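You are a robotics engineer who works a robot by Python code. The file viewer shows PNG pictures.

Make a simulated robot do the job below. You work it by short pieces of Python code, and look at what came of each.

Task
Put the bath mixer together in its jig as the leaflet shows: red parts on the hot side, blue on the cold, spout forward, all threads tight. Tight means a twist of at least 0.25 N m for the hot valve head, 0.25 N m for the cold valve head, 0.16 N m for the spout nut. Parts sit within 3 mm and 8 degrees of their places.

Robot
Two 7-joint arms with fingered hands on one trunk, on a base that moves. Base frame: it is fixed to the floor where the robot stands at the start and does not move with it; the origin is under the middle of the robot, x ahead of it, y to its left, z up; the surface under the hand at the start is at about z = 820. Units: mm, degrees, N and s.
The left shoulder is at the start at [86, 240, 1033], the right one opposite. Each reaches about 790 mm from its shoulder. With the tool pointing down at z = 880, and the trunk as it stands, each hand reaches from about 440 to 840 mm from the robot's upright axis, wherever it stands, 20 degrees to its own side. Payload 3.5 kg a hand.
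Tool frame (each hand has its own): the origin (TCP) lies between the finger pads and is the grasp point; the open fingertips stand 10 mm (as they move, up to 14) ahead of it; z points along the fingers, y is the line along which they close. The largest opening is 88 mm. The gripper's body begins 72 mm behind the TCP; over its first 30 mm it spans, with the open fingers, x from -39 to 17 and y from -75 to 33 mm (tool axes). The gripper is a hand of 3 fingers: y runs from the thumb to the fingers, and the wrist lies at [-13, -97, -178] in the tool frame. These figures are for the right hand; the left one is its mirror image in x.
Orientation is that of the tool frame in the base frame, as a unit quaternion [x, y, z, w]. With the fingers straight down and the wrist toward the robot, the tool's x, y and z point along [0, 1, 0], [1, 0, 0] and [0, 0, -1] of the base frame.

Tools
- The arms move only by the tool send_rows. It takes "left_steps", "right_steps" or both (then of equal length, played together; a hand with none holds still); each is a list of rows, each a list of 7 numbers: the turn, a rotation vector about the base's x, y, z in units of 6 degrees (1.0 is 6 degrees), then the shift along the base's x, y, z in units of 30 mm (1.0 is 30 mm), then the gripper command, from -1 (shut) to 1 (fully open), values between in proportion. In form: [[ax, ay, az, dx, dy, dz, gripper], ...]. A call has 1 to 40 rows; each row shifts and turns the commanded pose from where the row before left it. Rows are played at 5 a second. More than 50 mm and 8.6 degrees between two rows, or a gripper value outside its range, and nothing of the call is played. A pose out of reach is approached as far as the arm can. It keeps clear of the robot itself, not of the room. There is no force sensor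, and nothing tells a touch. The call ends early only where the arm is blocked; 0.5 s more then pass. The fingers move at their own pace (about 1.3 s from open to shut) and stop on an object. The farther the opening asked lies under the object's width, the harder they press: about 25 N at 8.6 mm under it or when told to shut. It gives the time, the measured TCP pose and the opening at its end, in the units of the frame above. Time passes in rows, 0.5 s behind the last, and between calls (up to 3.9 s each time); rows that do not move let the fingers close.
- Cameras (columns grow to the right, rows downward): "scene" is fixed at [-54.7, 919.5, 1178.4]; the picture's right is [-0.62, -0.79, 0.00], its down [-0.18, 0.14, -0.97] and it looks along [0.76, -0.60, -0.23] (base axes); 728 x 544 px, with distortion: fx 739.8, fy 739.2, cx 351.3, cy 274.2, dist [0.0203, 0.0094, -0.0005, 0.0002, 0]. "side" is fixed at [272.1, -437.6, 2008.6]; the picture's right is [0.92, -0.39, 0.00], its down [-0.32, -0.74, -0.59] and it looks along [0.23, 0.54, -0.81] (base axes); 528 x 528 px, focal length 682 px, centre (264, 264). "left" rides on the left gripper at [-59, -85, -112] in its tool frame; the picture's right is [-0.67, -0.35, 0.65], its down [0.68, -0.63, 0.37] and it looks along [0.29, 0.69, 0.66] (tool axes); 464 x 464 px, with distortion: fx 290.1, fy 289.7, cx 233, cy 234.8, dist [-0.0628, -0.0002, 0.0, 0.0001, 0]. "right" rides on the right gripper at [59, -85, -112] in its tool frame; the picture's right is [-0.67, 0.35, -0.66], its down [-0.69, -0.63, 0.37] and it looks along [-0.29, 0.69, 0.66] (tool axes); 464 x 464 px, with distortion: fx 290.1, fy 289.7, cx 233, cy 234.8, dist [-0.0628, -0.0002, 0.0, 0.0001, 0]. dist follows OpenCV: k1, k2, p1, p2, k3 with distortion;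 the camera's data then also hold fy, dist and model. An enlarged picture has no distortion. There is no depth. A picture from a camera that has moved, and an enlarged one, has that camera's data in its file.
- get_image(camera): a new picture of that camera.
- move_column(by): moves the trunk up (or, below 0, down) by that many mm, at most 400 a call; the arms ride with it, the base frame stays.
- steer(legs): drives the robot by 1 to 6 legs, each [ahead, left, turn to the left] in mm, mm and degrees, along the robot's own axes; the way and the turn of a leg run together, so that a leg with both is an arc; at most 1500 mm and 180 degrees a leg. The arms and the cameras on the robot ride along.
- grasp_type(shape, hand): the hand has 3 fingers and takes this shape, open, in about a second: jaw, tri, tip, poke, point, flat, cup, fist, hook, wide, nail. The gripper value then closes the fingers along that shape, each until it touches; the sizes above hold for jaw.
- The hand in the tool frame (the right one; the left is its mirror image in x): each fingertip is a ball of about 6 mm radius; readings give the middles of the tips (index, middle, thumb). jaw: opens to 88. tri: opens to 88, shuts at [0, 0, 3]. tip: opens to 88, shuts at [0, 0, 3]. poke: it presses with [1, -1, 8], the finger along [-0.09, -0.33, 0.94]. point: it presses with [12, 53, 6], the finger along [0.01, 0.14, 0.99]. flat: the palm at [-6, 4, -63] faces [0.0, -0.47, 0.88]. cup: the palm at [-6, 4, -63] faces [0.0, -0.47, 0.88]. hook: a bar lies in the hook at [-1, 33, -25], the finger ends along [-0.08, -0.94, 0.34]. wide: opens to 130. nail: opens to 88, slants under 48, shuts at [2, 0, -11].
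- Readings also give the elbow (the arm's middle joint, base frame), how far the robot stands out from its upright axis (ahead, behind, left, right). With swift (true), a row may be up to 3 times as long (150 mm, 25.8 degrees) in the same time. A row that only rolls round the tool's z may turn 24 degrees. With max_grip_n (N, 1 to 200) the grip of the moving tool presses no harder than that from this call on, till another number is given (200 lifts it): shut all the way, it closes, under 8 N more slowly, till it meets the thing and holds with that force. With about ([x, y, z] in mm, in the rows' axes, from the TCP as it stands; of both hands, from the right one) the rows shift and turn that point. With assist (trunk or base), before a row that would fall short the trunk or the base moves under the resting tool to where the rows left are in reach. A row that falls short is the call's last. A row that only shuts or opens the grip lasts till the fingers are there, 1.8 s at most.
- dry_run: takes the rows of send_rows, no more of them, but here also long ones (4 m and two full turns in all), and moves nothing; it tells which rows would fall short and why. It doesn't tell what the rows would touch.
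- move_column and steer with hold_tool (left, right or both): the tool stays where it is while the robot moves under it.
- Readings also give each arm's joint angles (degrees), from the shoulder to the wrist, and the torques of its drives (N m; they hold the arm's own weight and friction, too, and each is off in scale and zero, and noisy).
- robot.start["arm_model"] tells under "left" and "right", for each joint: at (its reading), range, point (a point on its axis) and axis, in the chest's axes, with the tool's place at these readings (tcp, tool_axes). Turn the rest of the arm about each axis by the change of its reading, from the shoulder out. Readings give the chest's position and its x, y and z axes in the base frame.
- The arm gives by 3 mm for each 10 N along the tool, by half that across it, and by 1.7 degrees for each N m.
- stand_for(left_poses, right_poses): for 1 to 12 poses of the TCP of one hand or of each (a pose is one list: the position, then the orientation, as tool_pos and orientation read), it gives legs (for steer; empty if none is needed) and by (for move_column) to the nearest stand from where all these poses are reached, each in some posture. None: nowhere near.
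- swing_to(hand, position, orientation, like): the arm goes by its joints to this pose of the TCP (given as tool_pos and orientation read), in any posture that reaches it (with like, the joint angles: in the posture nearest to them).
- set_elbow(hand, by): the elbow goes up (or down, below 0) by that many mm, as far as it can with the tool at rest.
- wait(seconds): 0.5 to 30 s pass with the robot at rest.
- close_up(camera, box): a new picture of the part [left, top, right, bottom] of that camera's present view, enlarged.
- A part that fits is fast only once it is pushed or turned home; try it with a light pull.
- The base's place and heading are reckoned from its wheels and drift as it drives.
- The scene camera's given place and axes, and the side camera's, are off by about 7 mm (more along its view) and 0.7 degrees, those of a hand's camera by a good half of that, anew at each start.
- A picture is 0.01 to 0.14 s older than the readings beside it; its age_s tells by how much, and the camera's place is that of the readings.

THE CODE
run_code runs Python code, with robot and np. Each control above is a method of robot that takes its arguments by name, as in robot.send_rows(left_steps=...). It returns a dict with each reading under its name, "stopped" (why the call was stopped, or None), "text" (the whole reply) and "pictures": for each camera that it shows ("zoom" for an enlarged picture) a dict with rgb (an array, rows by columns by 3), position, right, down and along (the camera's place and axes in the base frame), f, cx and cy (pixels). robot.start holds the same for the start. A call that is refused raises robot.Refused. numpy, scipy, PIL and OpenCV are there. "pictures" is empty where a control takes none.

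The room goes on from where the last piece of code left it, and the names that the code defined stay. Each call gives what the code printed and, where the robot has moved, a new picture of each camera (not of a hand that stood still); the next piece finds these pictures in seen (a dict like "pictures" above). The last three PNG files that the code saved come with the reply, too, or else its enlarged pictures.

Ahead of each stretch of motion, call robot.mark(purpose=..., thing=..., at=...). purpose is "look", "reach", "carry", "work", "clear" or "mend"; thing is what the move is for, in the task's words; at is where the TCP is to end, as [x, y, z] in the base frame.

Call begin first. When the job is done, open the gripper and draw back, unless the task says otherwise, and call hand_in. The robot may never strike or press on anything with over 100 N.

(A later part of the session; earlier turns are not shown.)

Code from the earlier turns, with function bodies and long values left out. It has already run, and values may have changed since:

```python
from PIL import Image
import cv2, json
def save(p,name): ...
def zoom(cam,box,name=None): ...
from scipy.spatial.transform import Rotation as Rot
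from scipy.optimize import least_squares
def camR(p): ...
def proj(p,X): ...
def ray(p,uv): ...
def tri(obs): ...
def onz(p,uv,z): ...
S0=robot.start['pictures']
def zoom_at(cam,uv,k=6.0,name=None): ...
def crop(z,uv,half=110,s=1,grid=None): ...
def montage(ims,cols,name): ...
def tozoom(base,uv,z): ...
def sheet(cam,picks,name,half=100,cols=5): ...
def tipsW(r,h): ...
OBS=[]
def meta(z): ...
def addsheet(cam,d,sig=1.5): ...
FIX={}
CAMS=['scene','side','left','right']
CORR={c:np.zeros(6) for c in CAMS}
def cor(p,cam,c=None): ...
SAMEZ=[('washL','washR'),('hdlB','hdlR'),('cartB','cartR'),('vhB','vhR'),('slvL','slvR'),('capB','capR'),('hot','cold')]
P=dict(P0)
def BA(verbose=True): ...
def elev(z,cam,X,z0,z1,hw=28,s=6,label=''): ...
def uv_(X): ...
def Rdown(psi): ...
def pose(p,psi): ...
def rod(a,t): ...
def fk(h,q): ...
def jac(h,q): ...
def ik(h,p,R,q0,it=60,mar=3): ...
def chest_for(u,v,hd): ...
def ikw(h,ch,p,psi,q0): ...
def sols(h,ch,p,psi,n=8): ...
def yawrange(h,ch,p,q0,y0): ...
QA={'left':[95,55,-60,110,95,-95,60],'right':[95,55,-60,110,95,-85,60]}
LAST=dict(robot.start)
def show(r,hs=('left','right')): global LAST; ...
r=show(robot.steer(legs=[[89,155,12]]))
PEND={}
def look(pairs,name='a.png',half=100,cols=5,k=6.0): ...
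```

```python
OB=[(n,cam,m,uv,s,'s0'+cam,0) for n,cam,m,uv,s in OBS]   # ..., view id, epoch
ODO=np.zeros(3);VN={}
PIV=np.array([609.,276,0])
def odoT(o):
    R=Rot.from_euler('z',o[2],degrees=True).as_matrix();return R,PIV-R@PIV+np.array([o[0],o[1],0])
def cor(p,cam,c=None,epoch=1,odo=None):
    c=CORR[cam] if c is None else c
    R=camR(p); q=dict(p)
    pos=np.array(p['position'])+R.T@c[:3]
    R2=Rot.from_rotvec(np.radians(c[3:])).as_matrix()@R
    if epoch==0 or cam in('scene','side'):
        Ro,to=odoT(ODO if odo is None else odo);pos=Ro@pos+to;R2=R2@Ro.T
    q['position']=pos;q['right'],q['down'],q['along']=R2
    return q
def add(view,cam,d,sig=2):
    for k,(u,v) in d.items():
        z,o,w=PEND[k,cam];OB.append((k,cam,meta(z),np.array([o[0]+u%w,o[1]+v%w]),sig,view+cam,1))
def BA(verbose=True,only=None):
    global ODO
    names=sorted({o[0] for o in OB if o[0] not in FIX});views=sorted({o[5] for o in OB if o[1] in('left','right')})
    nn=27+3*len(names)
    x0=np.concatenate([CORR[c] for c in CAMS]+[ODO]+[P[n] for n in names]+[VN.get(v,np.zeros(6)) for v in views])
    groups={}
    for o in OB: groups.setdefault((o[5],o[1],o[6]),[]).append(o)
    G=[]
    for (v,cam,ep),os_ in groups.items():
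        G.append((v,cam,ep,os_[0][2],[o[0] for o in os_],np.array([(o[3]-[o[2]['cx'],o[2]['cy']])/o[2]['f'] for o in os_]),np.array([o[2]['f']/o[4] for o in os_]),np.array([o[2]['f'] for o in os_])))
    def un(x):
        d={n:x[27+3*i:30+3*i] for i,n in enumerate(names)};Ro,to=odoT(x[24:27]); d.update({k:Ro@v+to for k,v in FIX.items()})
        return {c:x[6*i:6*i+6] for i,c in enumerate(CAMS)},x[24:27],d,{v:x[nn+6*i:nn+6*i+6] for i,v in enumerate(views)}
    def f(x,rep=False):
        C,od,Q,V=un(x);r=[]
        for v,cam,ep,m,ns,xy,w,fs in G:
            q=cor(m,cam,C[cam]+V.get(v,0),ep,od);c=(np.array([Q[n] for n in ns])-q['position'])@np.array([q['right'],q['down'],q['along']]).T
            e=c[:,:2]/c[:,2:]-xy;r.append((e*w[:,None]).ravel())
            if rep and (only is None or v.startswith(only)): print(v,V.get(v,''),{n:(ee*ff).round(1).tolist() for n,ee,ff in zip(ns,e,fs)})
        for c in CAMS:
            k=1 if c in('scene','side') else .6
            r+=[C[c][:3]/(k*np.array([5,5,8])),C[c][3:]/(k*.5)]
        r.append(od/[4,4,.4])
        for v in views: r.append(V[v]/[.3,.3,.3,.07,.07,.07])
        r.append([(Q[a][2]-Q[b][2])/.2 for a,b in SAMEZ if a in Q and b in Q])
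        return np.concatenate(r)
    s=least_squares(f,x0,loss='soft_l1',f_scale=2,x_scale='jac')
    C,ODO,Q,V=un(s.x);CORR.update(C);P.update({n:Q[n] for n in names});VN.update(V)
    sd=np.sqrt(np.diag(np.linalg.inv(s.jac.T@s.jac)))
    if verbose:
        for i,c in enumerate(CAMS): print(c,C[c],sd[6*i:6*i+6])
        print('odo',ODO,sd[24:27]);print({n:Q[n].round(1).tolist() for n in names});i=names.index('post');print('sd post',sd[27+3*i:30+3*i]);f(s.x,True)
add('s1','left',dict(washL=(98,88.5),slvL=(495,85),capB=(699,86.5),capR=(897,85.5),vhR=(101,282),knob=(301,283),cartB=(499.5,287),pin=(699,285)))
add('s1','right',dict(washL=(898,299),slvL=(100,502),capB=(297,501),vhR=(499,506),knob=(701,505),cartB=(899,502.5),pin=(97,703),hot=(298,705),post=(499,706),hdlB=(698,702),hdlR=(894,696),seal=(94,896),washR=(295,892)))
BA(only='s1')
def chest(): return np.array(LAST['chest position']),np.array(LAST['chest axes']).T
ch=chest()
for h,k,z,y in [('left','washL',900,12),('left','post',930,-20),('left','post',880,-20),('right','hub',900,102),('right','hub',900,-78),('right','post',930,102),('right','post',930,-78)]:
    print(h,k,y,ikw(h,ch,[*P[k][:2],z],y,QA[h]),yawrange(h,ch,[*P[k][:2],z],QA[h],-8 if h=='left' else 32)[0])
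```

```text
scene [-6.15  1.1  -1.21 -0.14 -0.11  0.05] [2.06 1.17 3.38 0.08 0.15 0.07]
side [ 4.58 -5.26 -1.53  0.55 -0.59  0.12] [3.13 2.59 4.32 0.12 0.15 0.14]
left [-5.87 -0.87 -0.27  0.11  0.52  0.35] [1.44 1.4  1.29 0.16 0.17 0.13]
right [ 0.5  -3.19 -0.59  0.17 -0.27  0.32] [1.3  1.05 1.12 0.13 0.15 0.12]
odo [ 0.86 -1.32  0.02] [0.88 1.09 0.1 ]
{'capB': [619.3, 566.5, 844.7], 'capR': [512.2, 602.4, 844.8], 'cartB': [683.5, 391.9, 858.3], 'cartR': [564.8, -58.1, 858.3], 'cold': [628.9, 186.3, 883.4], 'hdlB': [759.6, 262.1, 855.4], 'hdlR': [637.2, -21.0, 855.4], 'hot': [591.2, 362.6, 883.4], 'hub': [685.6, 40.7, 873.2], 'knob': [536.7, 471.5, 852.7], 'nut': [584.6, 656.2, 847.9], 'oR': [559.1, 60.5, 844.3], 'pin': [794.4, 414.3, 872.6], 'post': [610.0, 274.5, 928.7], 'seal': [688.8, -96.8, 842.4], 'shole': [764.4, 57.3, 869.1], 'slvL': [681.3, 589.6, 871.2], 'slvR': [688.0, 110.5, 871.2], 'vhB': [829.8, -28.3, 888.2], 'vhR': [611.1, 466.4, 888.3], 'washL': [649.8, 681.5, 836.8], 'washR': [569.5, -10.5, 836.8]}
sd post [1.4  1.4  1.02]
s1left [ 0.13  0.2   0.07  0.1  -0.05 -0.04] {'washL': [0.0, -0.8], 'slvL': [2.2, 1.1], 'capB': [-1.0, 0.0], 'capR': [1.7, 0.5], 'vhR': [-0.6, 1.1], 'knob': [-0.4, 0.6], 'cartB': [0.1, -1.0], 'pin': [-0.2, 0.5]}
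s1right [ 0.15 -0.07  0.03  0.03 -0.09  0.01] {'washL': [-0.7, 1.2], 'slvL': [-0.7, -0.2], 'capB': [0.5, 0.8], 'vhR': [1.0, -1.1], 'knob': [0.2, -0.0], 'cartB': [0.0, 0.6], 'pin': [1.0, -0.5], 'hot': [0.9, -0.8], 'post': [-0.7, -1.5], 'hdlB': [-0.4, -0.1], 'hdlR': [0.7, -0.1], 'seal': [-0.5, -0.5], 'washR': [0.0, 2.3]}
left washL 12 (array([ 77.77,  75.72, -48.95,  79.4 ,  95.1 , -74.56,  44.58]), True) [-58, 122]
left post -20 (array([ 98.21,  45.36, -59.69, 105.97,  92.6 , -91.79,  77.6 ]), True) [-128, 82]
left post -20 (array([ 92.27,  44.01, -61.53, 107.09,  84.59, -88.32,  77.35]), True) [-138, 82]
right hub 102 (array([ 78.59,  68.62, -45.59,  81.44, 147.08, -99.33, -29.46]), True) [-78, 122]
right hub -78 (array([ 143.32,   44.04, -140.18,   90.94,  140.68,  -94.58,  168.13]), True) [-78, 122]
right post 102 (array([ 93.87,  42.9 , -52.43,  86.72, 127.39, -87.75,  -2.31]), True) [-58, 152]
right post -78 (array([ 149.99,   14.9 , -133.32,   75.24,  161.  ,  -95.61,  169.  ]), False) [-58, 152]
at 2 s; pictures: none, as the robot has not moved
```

```python
from scipy.interpolate import interp1d
def yaw_of(q): 
    R=Rot.from_quat(q).as_matrix();return float(np.degrees(np.arctan2(R[1,1],R[0,1])))
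# commanded state per hand: position, yaw (unwrapped), extra tilt (rotvec deg, base), grip
CMD={h:dict(p=np.array(LAST[h+'_tool_pos']),yaw=yaw_of(LAST[h+'_orientation']),tilt=np.zeros(3),g=1.0) for h in('left','right')}
for h in CMD: CMD[h]['tilt']=np.degrees((Rot.from_quat(LAST[h+'_orientation'])*Rdown(CMD[h]['yaw']).inv()).as_rotvec())
def Rof(yaw,tilt): return Rot.from_rotvec(np.radians(tilt))*Rdown(yaw)
def gw(w): return float(np.clip(w/88*2-1,-1,1))
def plan(h,wps,start=None,blend=True):
    """wps: dicts with p,yaw,tilt,g, v (mm/row), w (deg/row), n (rows), hold. returns rows,end state"""
    s=dict(start or CMD[h]);states=[s];sharp=[True]
    for w in wps:
        e=dict(p=np.array(w.get('p',s['p']),float)+np.array(w.get('d',(0,0,0)),float),yaw=w.get('yaw',s['yaw'])+w.get('dyaw',0),tilt=np.array(w.get('tilt',s['tilt']),float),g=w.get('g',s['g']))
        D=np.linalg.norm(e['p']-s['p']);A=np.hypot(e['yaw']-s['yaw'],np.linalg.norm(e['tilt']-s['tilt']))
        n=w.get('n') or max(1,int(np.ceil(max(D/w.get('v',42),A/w.get('w',8.2))-1e-6)))
        for i in range(1,n+1):
            f=i/n;states.append({k:s[k]+(e[k]-s[k])*f for k in s});sharp.append(not(w.get('via') and i==n))
            if w.get('gnow'): states[-1]['g']=e['g']
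        for i in range(w.get('hold',0)): states.append(dict(e));sharp.append(True)
        s=e
    ps=[st['p'].copy() for st in states]
    for i in range(1,len(states)-1):
        if not sharp[i]: states[i]=dict(states[i],p=.5*ps[i]+.25*(ps[i-1]+ps[i+1]))
    rows=[]
    for a,b in zip(states[:-1],states[1:]):
        rv=np.degrees((Rof(b['yaw'],b['tilt'])*Rof(a['yaw'],a['tilt']).inv()).as_rotvec())
        rows.append([float(x) for x in np.r_[rv/6,(b['p']-a['p'])/30,np.clip(b['g'],-1,1)]])
    return rows,s
def dry(h,wps):
    rows,e=plan(h,wps);print(len(rows),robot.dry_run(**{h+'_steps':rows})['text'])
ax=(P['shole']-P['hub'])[:2];ax/=np.linalg.norm(ax);print('spout dir',np.degrees(np.arctan2(ax[1],ax[0])),'body dir',np.degrees(np.arctan2(*(P['hot']-P['cold'])[[1,0]]))-90)
G=[*(P['hub'][:2]+32*ax),860];Gp=[*(P['post'][:2]-32*ax),960]
dry('right',[dict(p=G,yaw=-78,v=100,w=15),dict(d=(0,0,100),v=100),dict(p=Gp,yaw=-258,v=100,w=15),dict(d=(0,0,-60),v=100)])
dry('right',[dict(p=G,yaw=-78,v=100,w=15),dict(d=(0,0,100),v=100),dict(p=Gp,yaw=102,v=100,w=15),dict(d=(0,0,-60),v=100)])
dry('right',[dict(p=G,yaw=102,v=100,w=15),dict(d=(0,0,100),v=100),dict(p=Gp,yaw=-78,v=100,w=15),dict(d=(0,0,-60),v=100)])
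dry('left',[dict(p=[650,681,840],yaw=12,v=60)])
```

```text
spout dir 11.941765893048464 body dir 12.06725559060935
21 every row is in reach
right fingertips at the last pose, as now bent (base frame): [[562.0, 314.0, 899.0], [576.0, 318.0, 898.0], [588.0, 218.0, 900.0]]
21 right hand would fall short: row 18, 19, 20, 21 (row 18: joint 7 at its end (1 is at the shoulder); short by 12.0 mm and 9.0 degrees; another posture of the arm reaches the last pose; with assist the robot looks for a place from which the rows are in reach)
right fingertips at the last pose, as now bent (base frame): [[562.0, 314.0, 899.0], [576.0, 318.0, 898.0], [588.0, 218.0, 900.0]]
20 right hand would fall short: row 4, 5, 6, 7, 8, 9, 10, 11 (row 4: joint 7 at its end (1 is at the shoulder); short by 62.0 mm and 14.0 degrees; another posture of the arm reaches the last pose; with assist the robot looks for a place from which the rows are in reach)
right fingertips at the last pose, as now bent (base frame): [[593.0, 220.0, 899.0], [580.0, 216.0, 898.0], [567.0, 315.0, 900.0]]
7 every row is in reach
left fingertips at the last pose, as now bent (base frame): [[698.0, 685.0, 840.0], [696.0, 699.0, 839.0], [600.0, 669.0, 841.0]]
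at 2 s; pictures: scene, side
```

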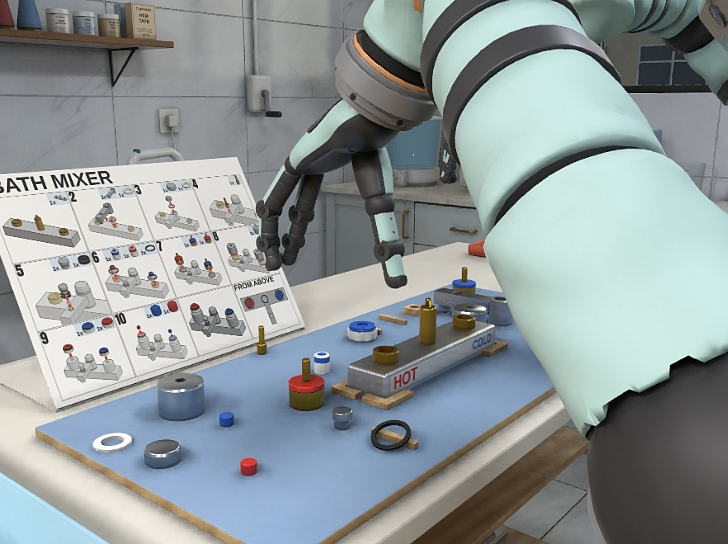

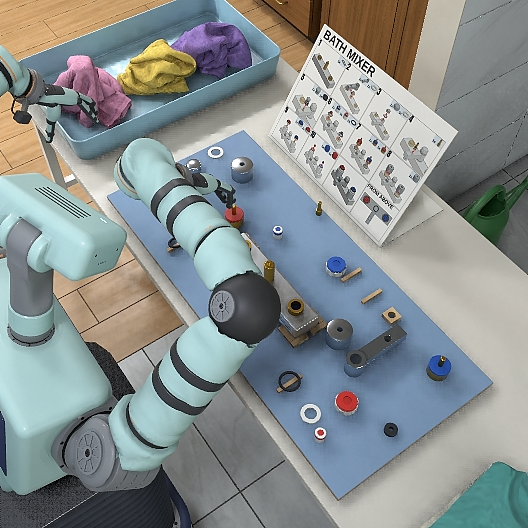

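```python
def dry(h,wps):
    rows,e=plan(h,wps);print(len(rows),robot.dry_run(**{h+'_steps':rows})['text'].split('\n')[0])
base=[dict(p=[650,681,840],yaw=12,v=100),dict(d=(0,0,100),v=100),dict(p=[610,275,950],yaw=-10,v=100),dict(d=(0,0,-70),v=100)]
dry('left',base)
dry('left',base+[dict(d=(0,0,50),v=100),dict(yaw=-250,w=10)])
dry('left',base+[dict(d=(0,0,50),v=100),dict(yaw=290,w=10)])
```

```text
11 left hand would fall short: row 10, 11 (row 10: the arm would meet the other arm; short by 75.0 mm and 4.0 degrees; the last pose is in reach with the trunk moved by 50.0 mm; with assist the robot looks for a place from which the rows are in reach)
36 left hand would fall short: row 10, 11, 12, 13, 14, 15, 16, 17, 25, 26, 27, 28, 29, 30, 31, 32, 33, 34, 35, 36 (row 10: the arm would meet the other arm; short by 75.0 mm and 4.0 degrees; the last pose is in reach with the trunk moved by 50.0 mm; with assist the robot looks for a place from which the rows are in reach)
Traceback (most recent call last):
  File "code21", line 7, in <module>
    dry('left',base+[dict(d=(0,0,50),v=100),dict(yaw=290,w=10)])
    ~~~^^^^^^^^^^^^^^^^^^^^^^^^^^^^^^^^^^^^^^^^^^^^^^^^^^^^^^^^^
  File "code21", line 3, in dry
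    rows,e=plan(h,wps);print(len(rows),robot.dry_run(**{h+'_steps':rows})['text'].split('\n')[0])
                                       ~~~~~~~~~~~~~^^^^^^^^^^^^^^^^^^^^^
Refused: the rows must be a list of 1 to 40 entries
at 2 s; pictures: scene, side
```

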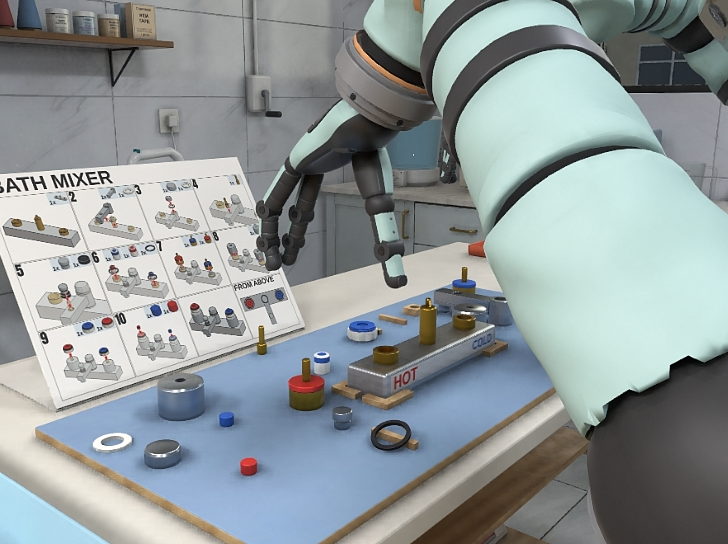

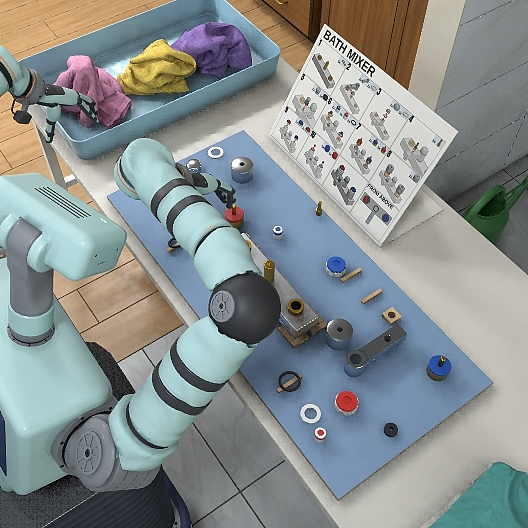

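```python
def go(left=None,right=None,quiet=False,**kw):
    pl={h:plan(h,w) for h,w in(('left',left),('right',right)) if w}
    n=max(len(v[0]) for v in pl.values());args={}
    for h,(rows,e) in pl.items(): args[h+'_steps']=rows+[[0.]*6+[rows[-1][6]]]*(n-len(rows))
    for i in range(0,n,40):
        r=robot.send_rows(**{k:v[i:i+40] for k,v in args.items()},**kw)
        if r['stopped']: print('STOPPED',r['text'][:600]);break
    for h,(rows,e) in pl.items(): CMD[h]=e
    if quiet: LAST.update({k:v for k,v in r.items() if k!='pictures'})
    else: show(r,list(pl))
    for h in pl: print('   ',h,'cmd',CMD[h]['p'].round(2),round(CMD[h]['yaw'],1),'err',(np.array(r[h+'_tool_pos'])-CMD[h]['p']).round(2))
    first=r['text'].split('\n')[0]
    if not first.startswith('time_s'): print('NOTE',first)
    return r
robot.mark(purpose='reach',thing='white washer',at=[650,681,875])
r=show(robot.grasp_type(shape='nail',hand='left'),['left'])
G=[*(P['hub'][:2]+42*ax),915]
r=go(left=[dict(p=[*P['washL'][:2]-np.array([15,5]),930],yaw=-20,tilt=(0,0,0),g=gw(48),n=10,via=1),dict(p=[*P['washL'][:2],872],n=3)],
     right=[dict(p=[G[0],G[1],960],yaw=-78,tilt=(0,0,0),g=gw(46),n=11,via=1),dict(p=G,n=2)])
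```

```text
t 3.0 stopped None
left [337.8, 629.9, 1068.0] yaw 12.0 tilt [-0.14 -0.18] w 87.1 nail tips [[-1.5, 48.8, 2.4], [7.1, -2.8, -37.5], [0.5, -50.0, 0.7]]
   q [-25.3, 89.6, 88.0, 124.5, 140.5, -116.5, 71.1] tq [1.69, 4.75, 2.84, -3.02, -0.2, 0.07, 0.01] elb [31.5, 703.9, 1072.1]
t 6.9 stopped None
left [645.5, 677.7, 892.8] yaw -20.0 tilt [0. 0.] w 48.2 nail tips [[0.3, 29.4, -11.6], [7.8, -2.4, -38.0], [0.3, -30.2, -11.0]]
   q [-65.1, 145.7, 63.1, 54.2, 163.5, -54.7, -29.6] tq [13.24, -1.85, 2.86, -4.46, 0.28, 0.16, 0.03] elb [278.4, 641.7, 1123.7]
right [726.1, 50.4, 917.3] yaw -77.8 tilt [ 0.15 -0.33] w 45.6 jaw tips [[4.8, 29.0, 3.1], [-9.5, 28.6, 3.3], [0.4, -28.5, 2.7]]
   q [127.9, 50.2, -114.0, 79.7, -125.2, 120.4, -85.0] tq [15.02, 1.23, 4.55, -2.33, -0.21, -0.14, 0.13] elb [511.4, -73.7, 1175.7]
    left cmd [649.82 681.52 872.  ] -20 err [-4.32 -3.82 20.8 ]
    right cmd [726.65  49.36 915.  ] -78 err [-0.55  1.04  2.3 ]
at 7 s; pictures: scene, right, left, side
```

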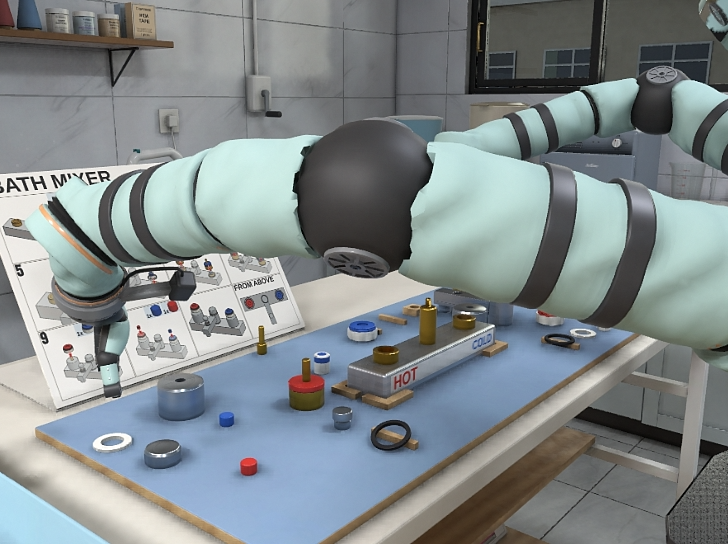

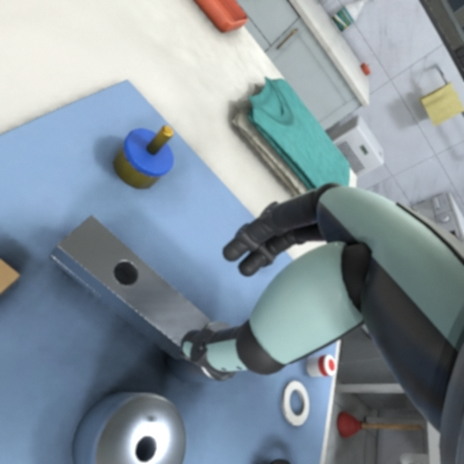

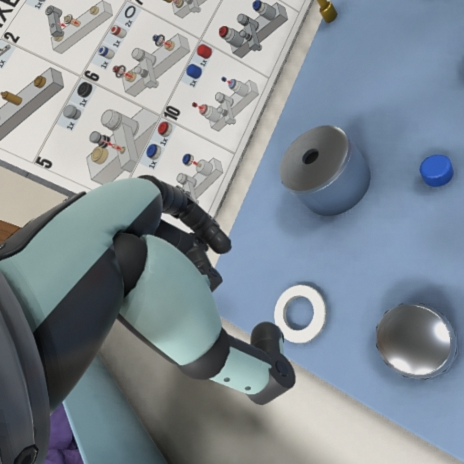

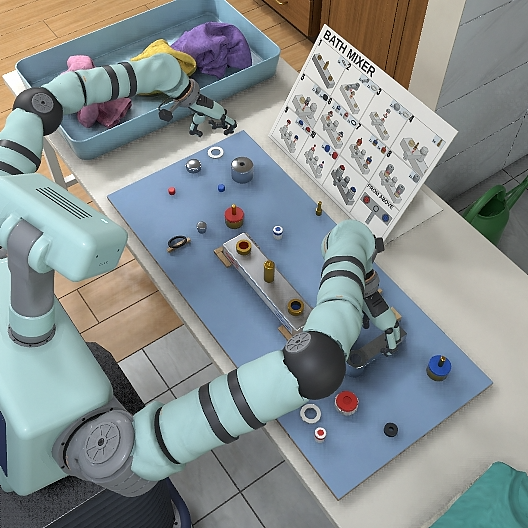

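```python
print(r['text'][:700])
look([('left',n) for n in ['washL','nut','slvL','capB','pin']]+[('right',n) for n in ['shole','vhB','slvR','cartR','washR']],half=120,cols=5,k=4)
ch=chest();print(LAST['chest position'],LAST['chest axes'])
def fkw(h,q):
    ch=chest();p,R,pts,_=fk(h,q);return ch[0]+ch[1]@p,ch[1]@R,pts@ch[1].T+ch[0]
q0=np.array(LAST['left_joint angles']);print(fkw('left',q0)[0])
for zt in(893,1000):
    q1,ok=ikw('left',ch,[650,681,zt],-20,[90,70,-70,70,110,-65,10]);print(q1,ok)
    for f in np.linspace(0,1,9):
        p,R,pts=fkw('left',q0+(q1-q0)*f);print('  ',p.round(0),R[:,2].round(2),pts[3].round(0),pts[5].round(0))
```

```text
time_s: 6.9
left_tool_pos: [645.5, 677.7, 892.8]
left_orientation: [0.819, 0.573, 0.0, 0.0]
left_width: 48.2
left_shape: nail
left_fingertips: [[0.3, 29.4, -11.6], [7.8, -2.4, -38.0], [0.3, -30.2, -11.0]]
left_joint angles: [-65.1, 145.7, 63.1, 54.2, 163.5, -54.7, -29.6]
left_joint torques: [13.24, -1.85, 2.86, -4.46, 0.28, 0.16, 0.03]
left_elbow: [278.4, 641.7, 1123.7]
left hand out of reach, approached as far as the arm can: row 13 (row 13: joint 1, 2, 5 at its end (1 is at the shoulder); short by 19.0 mm and 0.0 degrees)
right_tool_pos: [726.1, 50.4, 917.3]
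right_orientation: [0.994, 0.106, 0.001, 0.003]
right_width: 45.6
right_shape: jaw
right_fingertips: [[4.8, 29.0, 3.1], [-9.5, 28.6, 
[132.2, 175.0, 1039.0] [[0.9376, 0.2005, -0.284], [-0.2093, 0.9778, -0.0008], [0.2775, 0.0602, 0.9588]]
[643.2  674.55 896.22]
[ 85.65  76.08 -62.98  65.57 127.66 -68.2   -8.26] True
   [643. 675. 896.] [ 0.01  0.   -1.  ] [ 284.  640. 1122.] [ 555.  719. 1073.]
   [601. 770. 987.] [ 0.07  0.17 -0.98] [ 235.  653. 1166.] [ 497.  772. 1161.]
   [ 535.  848. 1040.] [ 0.09  0.24 -0.97] [ 181.  668. 1180.] [ 422.  822. 1206.]
   [ 473.  901. 1040.] [ 0.1   0.22 -0.97] [ 137.  685. 1165.] [ 357.  866. 1203.]
   [443. 922. 998.] [ 0.11  0.14 -0.98] [ 116.  702. 1129.] [ 326.  895. 1161.]
   [459. 906. 939.] [ 0.11  0.02 -0.99] [ 124.  714. 1088.] [ 342.  900. 1105.]
   [513. 853. 892.] [ 0.08 -0.07 -0.99] [ 161.  717. 1055.] [ 402.  875. 1060.]
   [584. 773. 875.] [ 0.03 -0.09 -1.  ] [ 218.  708. 1043.] [ 484.  815. 1047.]
   [650. 681. 893.] [ 0.  0. -1.] [ 279.  684. 1060.] [ 563.  726. 1071.]
[ 99.06  75.69 -63.03  58.66 133.01 -84.71  -1.4 ] True
   [643. 675. 896.] [ 0.01  0.   -1.  ] [ 284.  640. 1122.] [ 555.  719. 1073.]
   [ 600.  768. 1003.] [ 0.08  0.16 -0.98] [ 234.  652. 1170.] [ 495.  772. 1176.]
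   [ 531.  845. 1065.] [ 0.11  0.22 -0.97] [ 178.  667. 1184.] [ 415.  823. 1230.]
   [ 467.  896. 1072.] [ 0.14  0.19 -0.97] [ 134.  684. 1168.] [ 346.  867. 1232.]
   [ 439.  915. 1034.] [ 0.16  0.08 -0.98] [ 116.  701. 1132.] [ 315.  898. 1194.]
   [461. 898. 984.] [ 0.15 -0.05 -0.99] [ 131.  713. 1092.] [ 338.  906. 1145.]
   [520. 845. 952.] [ 0.11 -0.14 -0.98] [ 175.  715. 1067.] [ 405.  881. 1115.]
   [591. 767. 957.] [ 0.04 -0.13 -0.99] [ 234.  702. 1069.] [ 491.  819. 1126.]
   [ 650.  681. 1000.] [ 0.  0. -1.] [ 291.  671. 1103.] [ 563.  726. 1178.]
at 7 s; pictures: a.png
```

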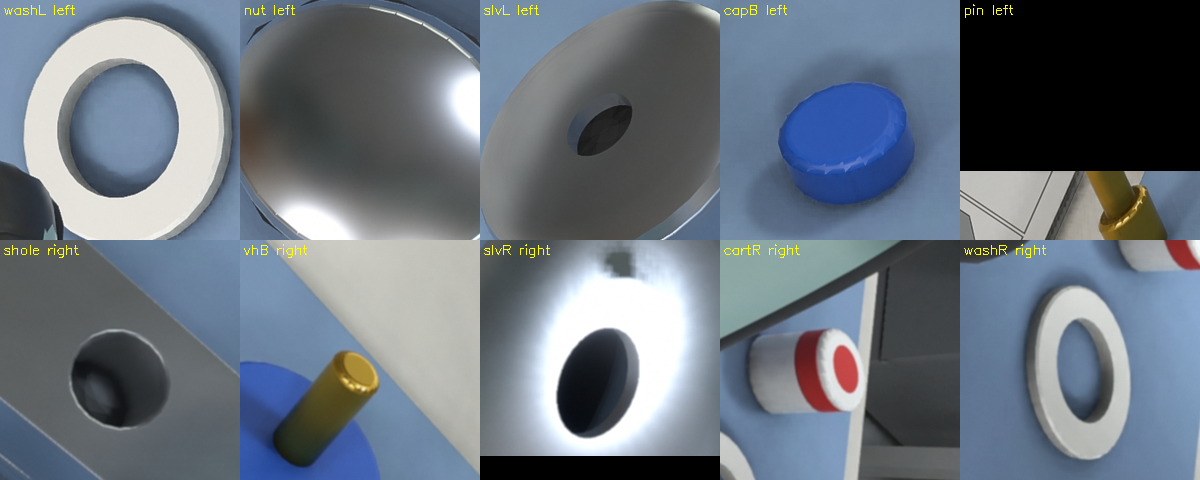

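```python
add('s2','left',dict(washL=(118,127.5),slvL=(600,123.5),capB=(842,124)))
add('s2','right',dict(shole=(119.5,379),vhB=(359,370),slvR=(598,382.5),cartR=(846,370),washR=(1085,370)))
BA(only='s2')
def sync(h,yaw=None):
    y=yaw_of(LAST[h+'_orientation']);ref=CMD[h]['yaw'] if yaw is None else yaw;y+=360*round((ref-y)/360)
    CMD[h].update(p=np.array(LAST[h+'_tool_pos']),yaw=y,tilt=np.degrees((Rot.from_quat(LAST[h+'_orientation'])*Rdown(y).inv()).as_rotvec()))
sync('left');sync('right')
robot.mark(purpose='mend',thing='left arm posture',at=[630,680,970])
r=go(left=[dict(p=[570,690,985],n=4)])
print([l for l in r['text'].split('\n') if 'reach' in l])
q1,ok=ikw('left',chest(),[630,680,970],-20,[90,70,-70,70,110,-65,10]);print(q1)
r=show(robot.swing_to(hand='left',position=[630,680,970],orientation=list(map(float,Rdown(-20).as_quat())),like=[float(x) for x in q1]),['left'])
```

```text
scene [-5.71  0.6  -0.24 -0.1  -0.09  0.07] [1.61 1.12 2.36 0.07 0.1  0.06]
side [ 4.45 -4.29  2.29  0.5  -0.57  0.13] [2.82 2.46 2.18 0.11 0.13 0.11]
left [-5.45 -1.06  0.23  0.16  0.57  0.37] [1.08 1.23 1.05 0.13 0.13 0.11]
right [ 0.04 -3.91 -0.31  0.19 -0.17  0.31] [0.93 0.67 0.79 0.11 0.11 0.09]
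odo [ 0.84 -0.52  0.03] [0.63 0.72 0.09]
{'capB': [618.7, 567.3, 845.0], 'capR': [511.8, 602.9, 845.0], 'cartB': [682.8, 393.1, 858.5], 'cartR': [564.4, -56.0, 858.6], 'cold': [628.4, 187.9, 883.6], 'hdlB': [758.7, 263.6, 855.6], 'hdlR': [636.7, -18.9, 855.6], 'hot': [590.7, 363.7, 883.6], 'hub': [684.9, 42.6, 873.4], 'knob': [536.3, 472.4, 853.0], 'nut': [584.0, 656.8, 848.2], 'oR': [558.8, 62.3, 844.6], 'pin': [793.4, 415.5, 872.7], 'post': [609.5, 275.8, 928.9], 'seal': [688.2, -94.4, 842.6], 'shole': [763.3, 59.5, 869.3], 'slvL': [680.6, 590.4, 871.4], 'slvR': [687.5, 112.3, 871.4], 'vhB': [828.9, -25.9, 888.3], 'vhR': [610.6, 467.3, 888.4], 'washL': [649.0, 682.2, 837.2], 'washR': [569.2, -8.6, 837.1]}
sd post [0.6  0.63 0.91]
s2left [ 0.06 -0.07  0.02 -0.01 -0.01  0.01] {'washL': [0.6, -0.7], 'slvL': [-0.1, 0.2], 'capB': [-0.0, -0.0]}
s2right [-0.03 -0.02  0.    0.01  0.02 -0.03] {'shole': [-0.3, -1.0], 'vhB': [0.8, -0.2], 'slvR': [0.6, 0.4], 'cartR': [-0.9, 0.0], 'washR': [-1.2, 0.9]}
t 8.2 stopped None
left [568.6, 688.9, 983.7] yaw -20.0 tilt [ 0.23 -0.12] w 48.2 nail tips [[0.1, 29.6, -12.1], [7.8, -2.4, -38.0], [0.3, -30.2, -11.0]]
   q [-45.3, 128.4, 58.6, 72.9, 153.9, -64.2, -15.7] tq [9.64, 1.92, 3.87, -3.56, 0.31, 0.2, 0.07] elb [192.5, 671.2, 1164.5]
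    left cmd [570. 690. 985.] -20.0 err [-1.4 -1.1 -1.3]
[]
[ 93.31  80.8  -62.73  68.25 131.7  -78.09  -1.5 ]
t 12.0 stopped None
left [630.9, 679.3, 970.0] yaw -19.8 tilt [ 0.1  -0.35] w 48.2 nail tips [[0.1, 29.6, -12.1], [7.8, -2.4, -38.0], [0.3, -30.2, -11.0]]
   q [90.6, 80.9, -57.7, 69.6, 130.1, -79.9, 0.8] tq [12.45, 4.43, 4.17, 0.03, 0.25, 0.26, 0.04] elb [260.1, 690.9, 1090.6]
at 12 s; pictures: scene, left, side
```

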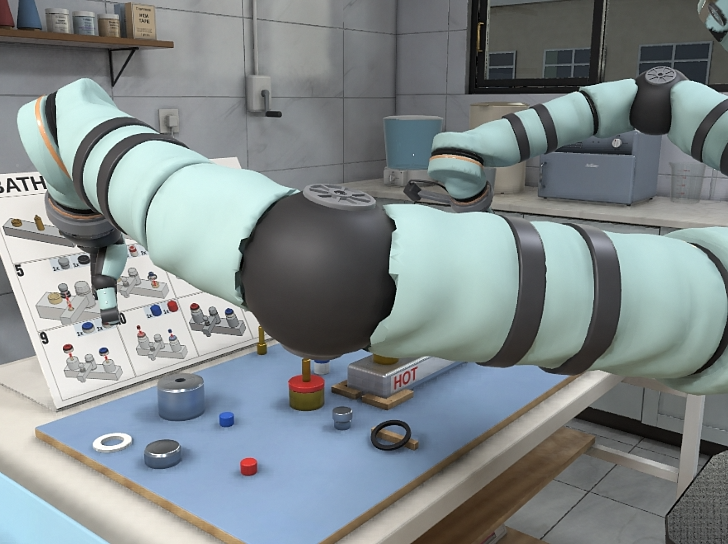

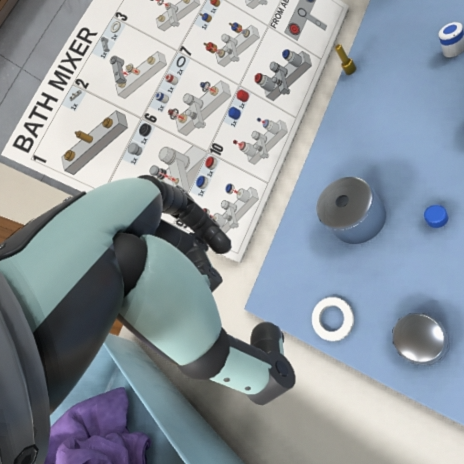

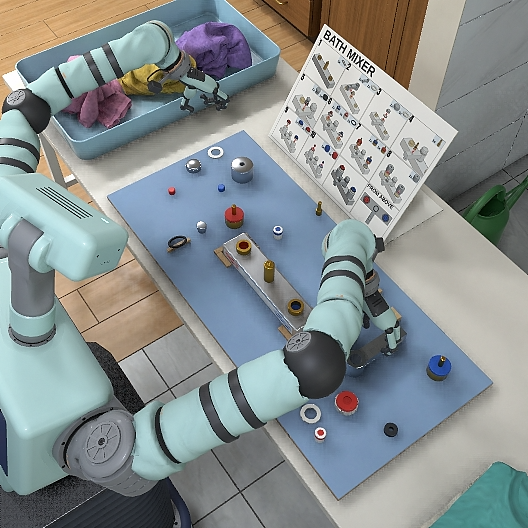

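```python
CMD['left'].update(p=np.array([630.,680,970]),yaw=-20,tilt=np.zeros(3))
def toolT(h,r=None):
    r=r or LAST;return np.array(r[h+'_tool_pos']),Rot.from_quat(r[h+'_orientation']).as_matrix()
def view(cam,X,k=4):
    b=robot.get_image(camera=cam)['pictures'][cam];return zoom_at(cam,proj(cor(b,cam),X)[0],k)
def circ(c,r,n=(0,0,1),m=72):
    n=np.array(n,float);n/=np.linalg.norm(n);a=np.cross(n,[0,1,0.]);a/=np.linalg.norm(a);b=np.cross(n,a);t=np.linspace(0,2*np.pi,m,endpoint=False)
    return np.array(c)+r*(np.cos(t)[:,None]*a+np.sin(t)[:,None]*b)
def dots(im,p,X,col=(0,255,0),rad=1):
    for u,v in proj(p,X):
        if abs(u)<5000 and abs(v)<5000: cv2.circle(im,(int(round(u*16)),int(round(v*16))),int(rad*16),col,-1,cv2.LINE_AA,4)
def balls(im,p,h):
    for t in tipsW(LAST,h): dots(im,p,circ(t,6,t-p['position'],24),(255,255,0))
T=tipsW(LAST,'left');mid=(T[0]+T[2])/2;ims=[]
for cam,k in(('left',2.5),('side',6),('scene',6)):
    z=view(cam,mid,k);im=z['rgb'].copy();balls(im,cor(z,cam),'left');ims.append(im)
montage(ims[:2],2,'a.png');Image.fromarray(ims[2]).save('b.png')
```

```text
at 12 s; pictures: a.png, b.png
```

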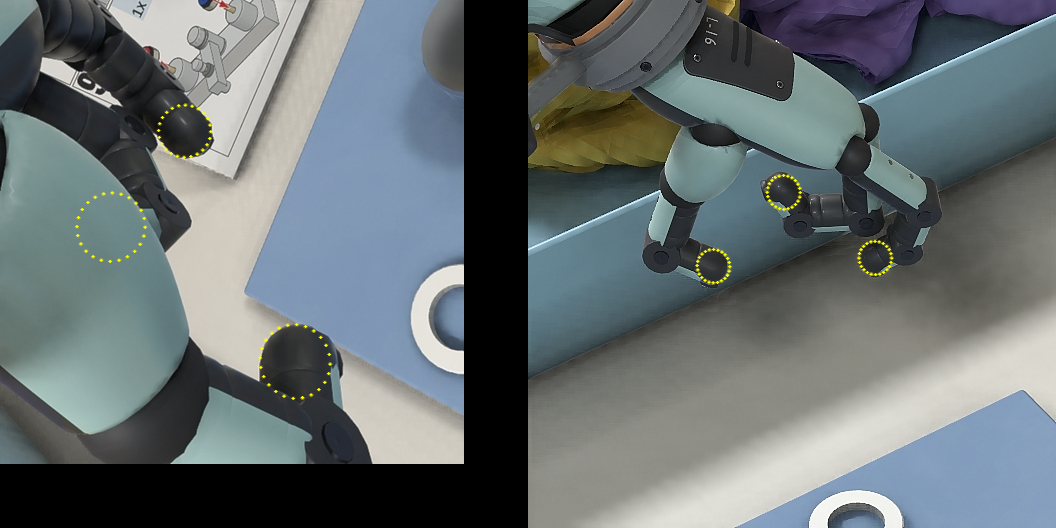

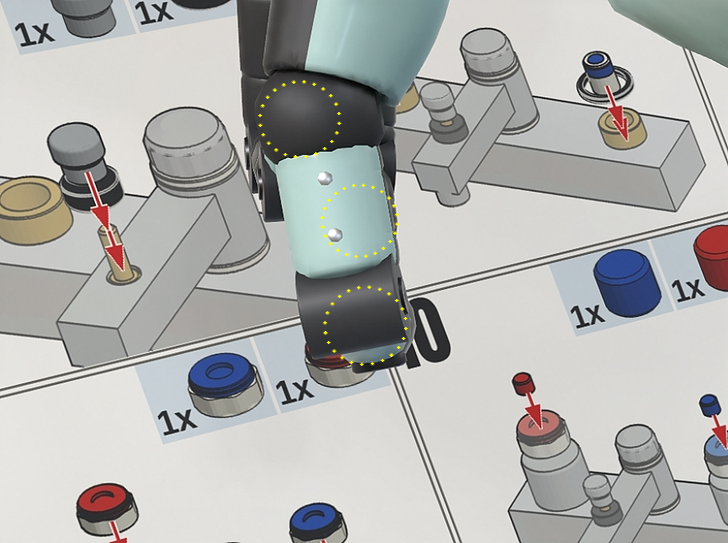

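```python
ZM=833.6
robot.mark(purpose='reach',thing='white washer',at=[649,682,830])
r=go(left=[dict(p=[*P['washL'][:2],865],n=3,via=1),dict(p=[*P['washL'][:2],840],n=2),dict(p=[*P['washL'][:2],835],n=1)])
def overlay(cams,X,circles=(),h=None,name='a.png',ks=None):
    ims=[];Zs={}
    for cam in cams:
        k=(ks or {}).get(cam,6 if cam in('side','scene') else 2.5)
        z=view(cam,X,k);im=z['rgb'].copy();p=cor(z,cam);Zs[cam]=z
        if h: balls(im,p,h)
        for c in circles: dots(im,p,circ(*c,m=36))
        if cam=='scene': im=im[:,100:628]
        ims.append(im)
    montage(ims,len(ims),name);return Zs
Zs=overlay(['left','scene'],P['washL'],[(P['washL'],19),(P['washL'],11.5)],'left')
```

```text
t 13.7 stopped None
left [649.1, 682.6, 834.0] yaw -19.8 tilt [ 0.07 -0.09] w 48.2 nail tips [[0.1, 29.6, -12.1], [7.8, -2.4, -38.0], [0.3, -30.2, -11.0]]
   q [76.7, 73.9, -58.6, 67.0, 122.3, -61.7, -10.8] tq [13.22, 5.82, 3.97, 0.33, 0.19, 0.25, 0.0] elb [274.0, 687.4, 1033.6]
    left cmd [649.02 682.18 835.  ] -20 err [ 0.08  0.42 -1.  ]
at 14 s; pictures: scene, left, side, a.png
```

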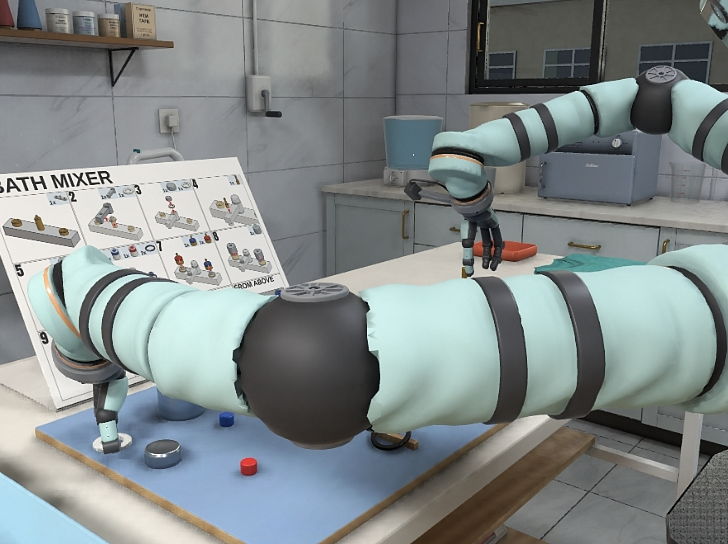

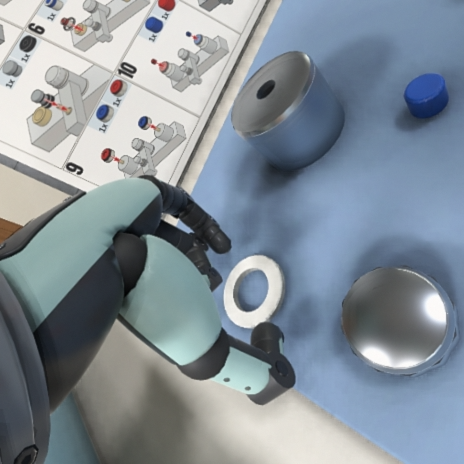

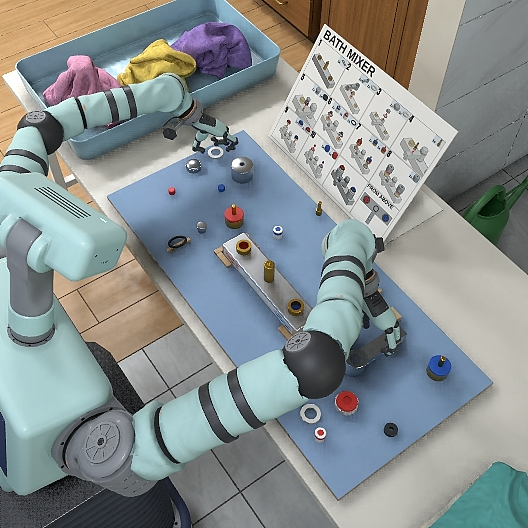

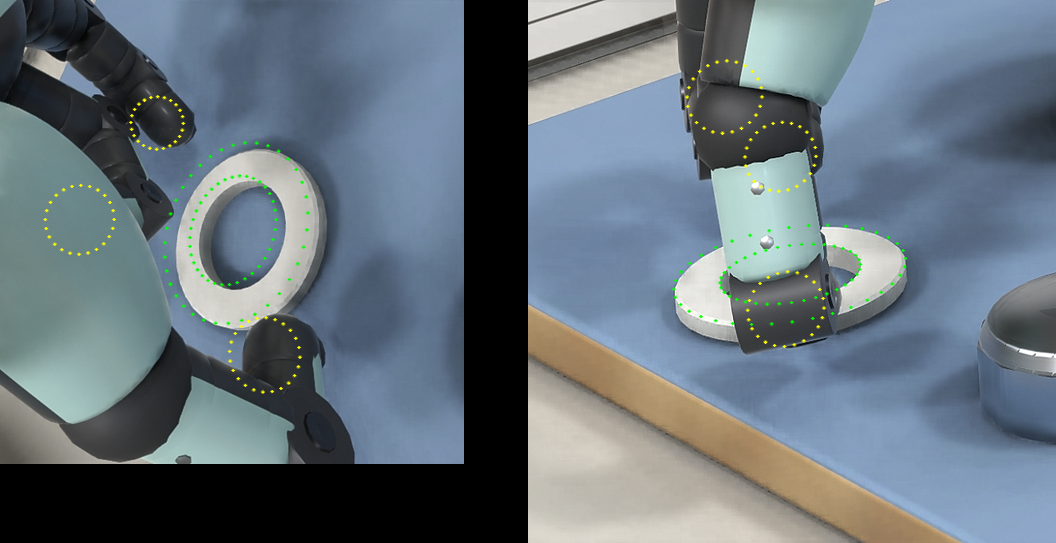

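```python
print(meta(Zs['left']))
g=robot.get_image(camera='left');print(g.keys());print(g['text']);print(meta(g['pictures']['left']))
print(meta(r['pictures']['left']));print(meta(seen['left']))
print(open('now.json').read()[:1500])
Zs=overlay(['left','side'],P['washL'],[(P['washL'],19),(P['washL'],11.5)],'left')
```

```text
{'position': array([547.6, 655.4, 943.7]), 'right': array([-0.55, -0.51, -0.66]), 'down': array([-0.36,  0.86, -0.37]), 'along': array([ 0.75,  0.03, -0.66]), 'f': 706.9, 'cx': 199.0, 'cy': 100.4, 'age_s': 0.116}
dict_keys(['stopped', 'text', 'taken', 'pictures'])
taken
{'position': array([547.6, 655.4, 943.7]), 'right': array([-0.55, -0.51, -0.66]), 'down': array([-0.36,  0.86, -0.37]), 'along': array([ 0.75,  0.03, -0.66]), 'f': 290.1, 'cx': 233.0, 'cy': 234.8, 'fy': 289.7, 'dist': array([-0.06, -0.  ,  0.  ,  0.  ,  0.  ]), 'model': 'radial', 'age_s': 0.116}
Traceback (most recent call last):
  File "code27", line 4, in <module>
    print(meta(r['pictures']['left']));print(meta(seen['left']))
               ~~~~~~~~~~~~~^^^^^^^^
KeyError: 'left'
at 14 s; pictures: none, as the robot has not moved
```

```python
def mount(m,r,h):
    p,R=toolT(h,r);return R.T@(m['position']-p),camR(m)@R
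for h in('left','right'):
    a,B=mount(S0[h],robot.start,h);print(h,a,np.round(B,4).tolist())
    a,B=mount(robot.get_image(camera=h)['pictures'][h],LAST,h);print(h,a,np.round(B,4).tolist())
a,B=mount(seen['left'],LAST,'left');print('seen',a,np.round(B,4).tolist(),seen['left']['age_s'])
print(LAST['left_orientation'],LAST['left_tool_pos'])
print(open('now.json').read()[:1500])
Zs=overlay(['left','side'],P['washL'],[(P['washL'],19),(P['washL'],11.5)],'left')
```

```text
left [ -58.14  -85.34 -110.  ] [[-0.6711, -0.3492, 0.654], [0.6844, -0.6309, 0.3654], [0.285, 0.6928, 0.6624]]
left [ -60.09  -86.12 -109.77] [[-0.6695, -0.3496, 0.6554], [0.6867, -0.6277, 0.3666], [0.2832, 0.6955, 0.6603]]
right [  57.3   -84.52 -112.56] [[-0.6698, 0.3483, -0.6557], [-0.6856, -0.6294, 0.366], [-0.2852, 0.6947, 0.6603]]
right [  57.46  -84.43 -112.74] [[-0.6701, 0.3491, -0.6551], [-0.6848, -0.6313, 0.3641], [-0.2865, 0.6926, 0.662]]
seen [ -60.09  -86.12 -109.77] [[-0.6695, -0.3496, 0.6554], [0.6867, -0.6277, 0.3666], [0.2832, 0.6955, 0.6603]] 0.116
[0.818, 0.575, 0.0, 0.001] [649.1, 682.6, 834.0]
{"scene": "pics/182_scene", "right": "pics/182_right", "left": "pics/182_left", "side": "pics/182_side"}
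at 14 s; pictures: a.png
```

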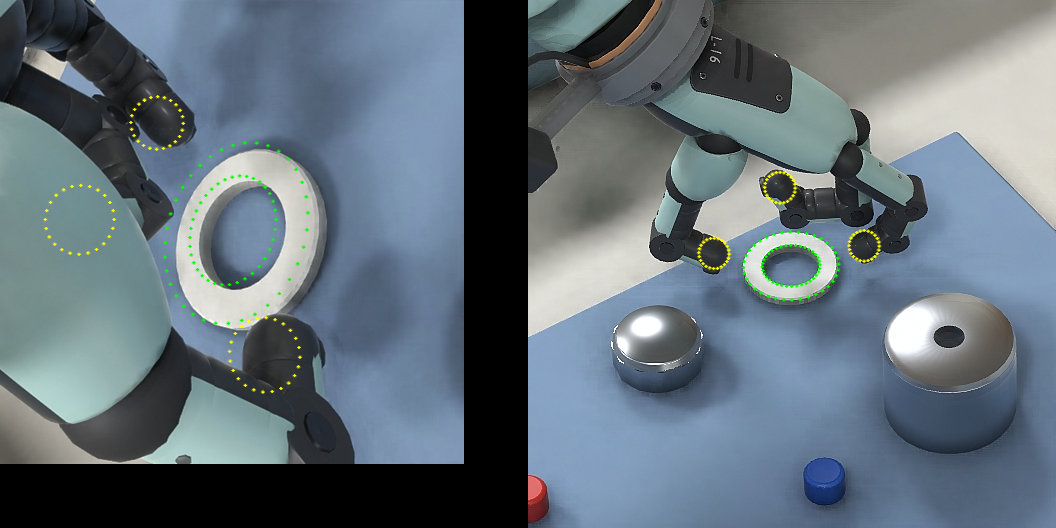

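```python
r=go(left=[dict(p=[*P['washL'][:2],828.8],n=2),dict(g=-1,n=1)],max_grip_n=5)
robot.mark(purpose='carry',thing='white washer',at=[609.5,275.8,930])
r=go(left=[dict(d=(0,0,24),n=3)])
Zs=overlay(['left','side'],P['washL']+[0,0,24],[(P['washL']+[0,0,24],19)],'left')
```

```text
t 15.6 stopped None
left [649.2, 681.8, 828.5] yaw -19.8 tilt [ 0.07 -0.09] w 32.1 nail tips [[-1.0, 21.8, -10.0], [7.1, -2.4, -43.6], [-1.1, -23.7, -11.5]]
   q [76.2, 73.4, -58.5, 66.5, 122.1, -61.3, -11.3] tq [12.75, 4.8, 3.59, -0.01, 0.35, 0.07, -0.02] elb [271.0, 684.2, 1023.4]
    left cmd [649.02 682.18 828.8 ] -20 err [ 0.18 -0.38 -0.3 ]
t 16.7 stopped None
left [648.4, 683.0, 853.4] yaw -19.8 tilt [ 0.13 -0.19] w 31.5 nail tips [[-1.1, 22.3, -9.9], [7.3, -2.3, -45.5], [-1.1, -23.7, -11.5]]
   q [78.2, 74.7, -58.0, 67.3, 123.0, -64.3, -9.2] tq [13.09, 5.53, 4.09, 0.22, 0.3, 0.22, -0.01] elb [273.1, 687.5, 1037.4]
    left cmd [649.02 682.18 852.8 ] -20 err [-0.62  0.82  0.6 ]
at 17 s; pictures: scene, left, side, a.png
```

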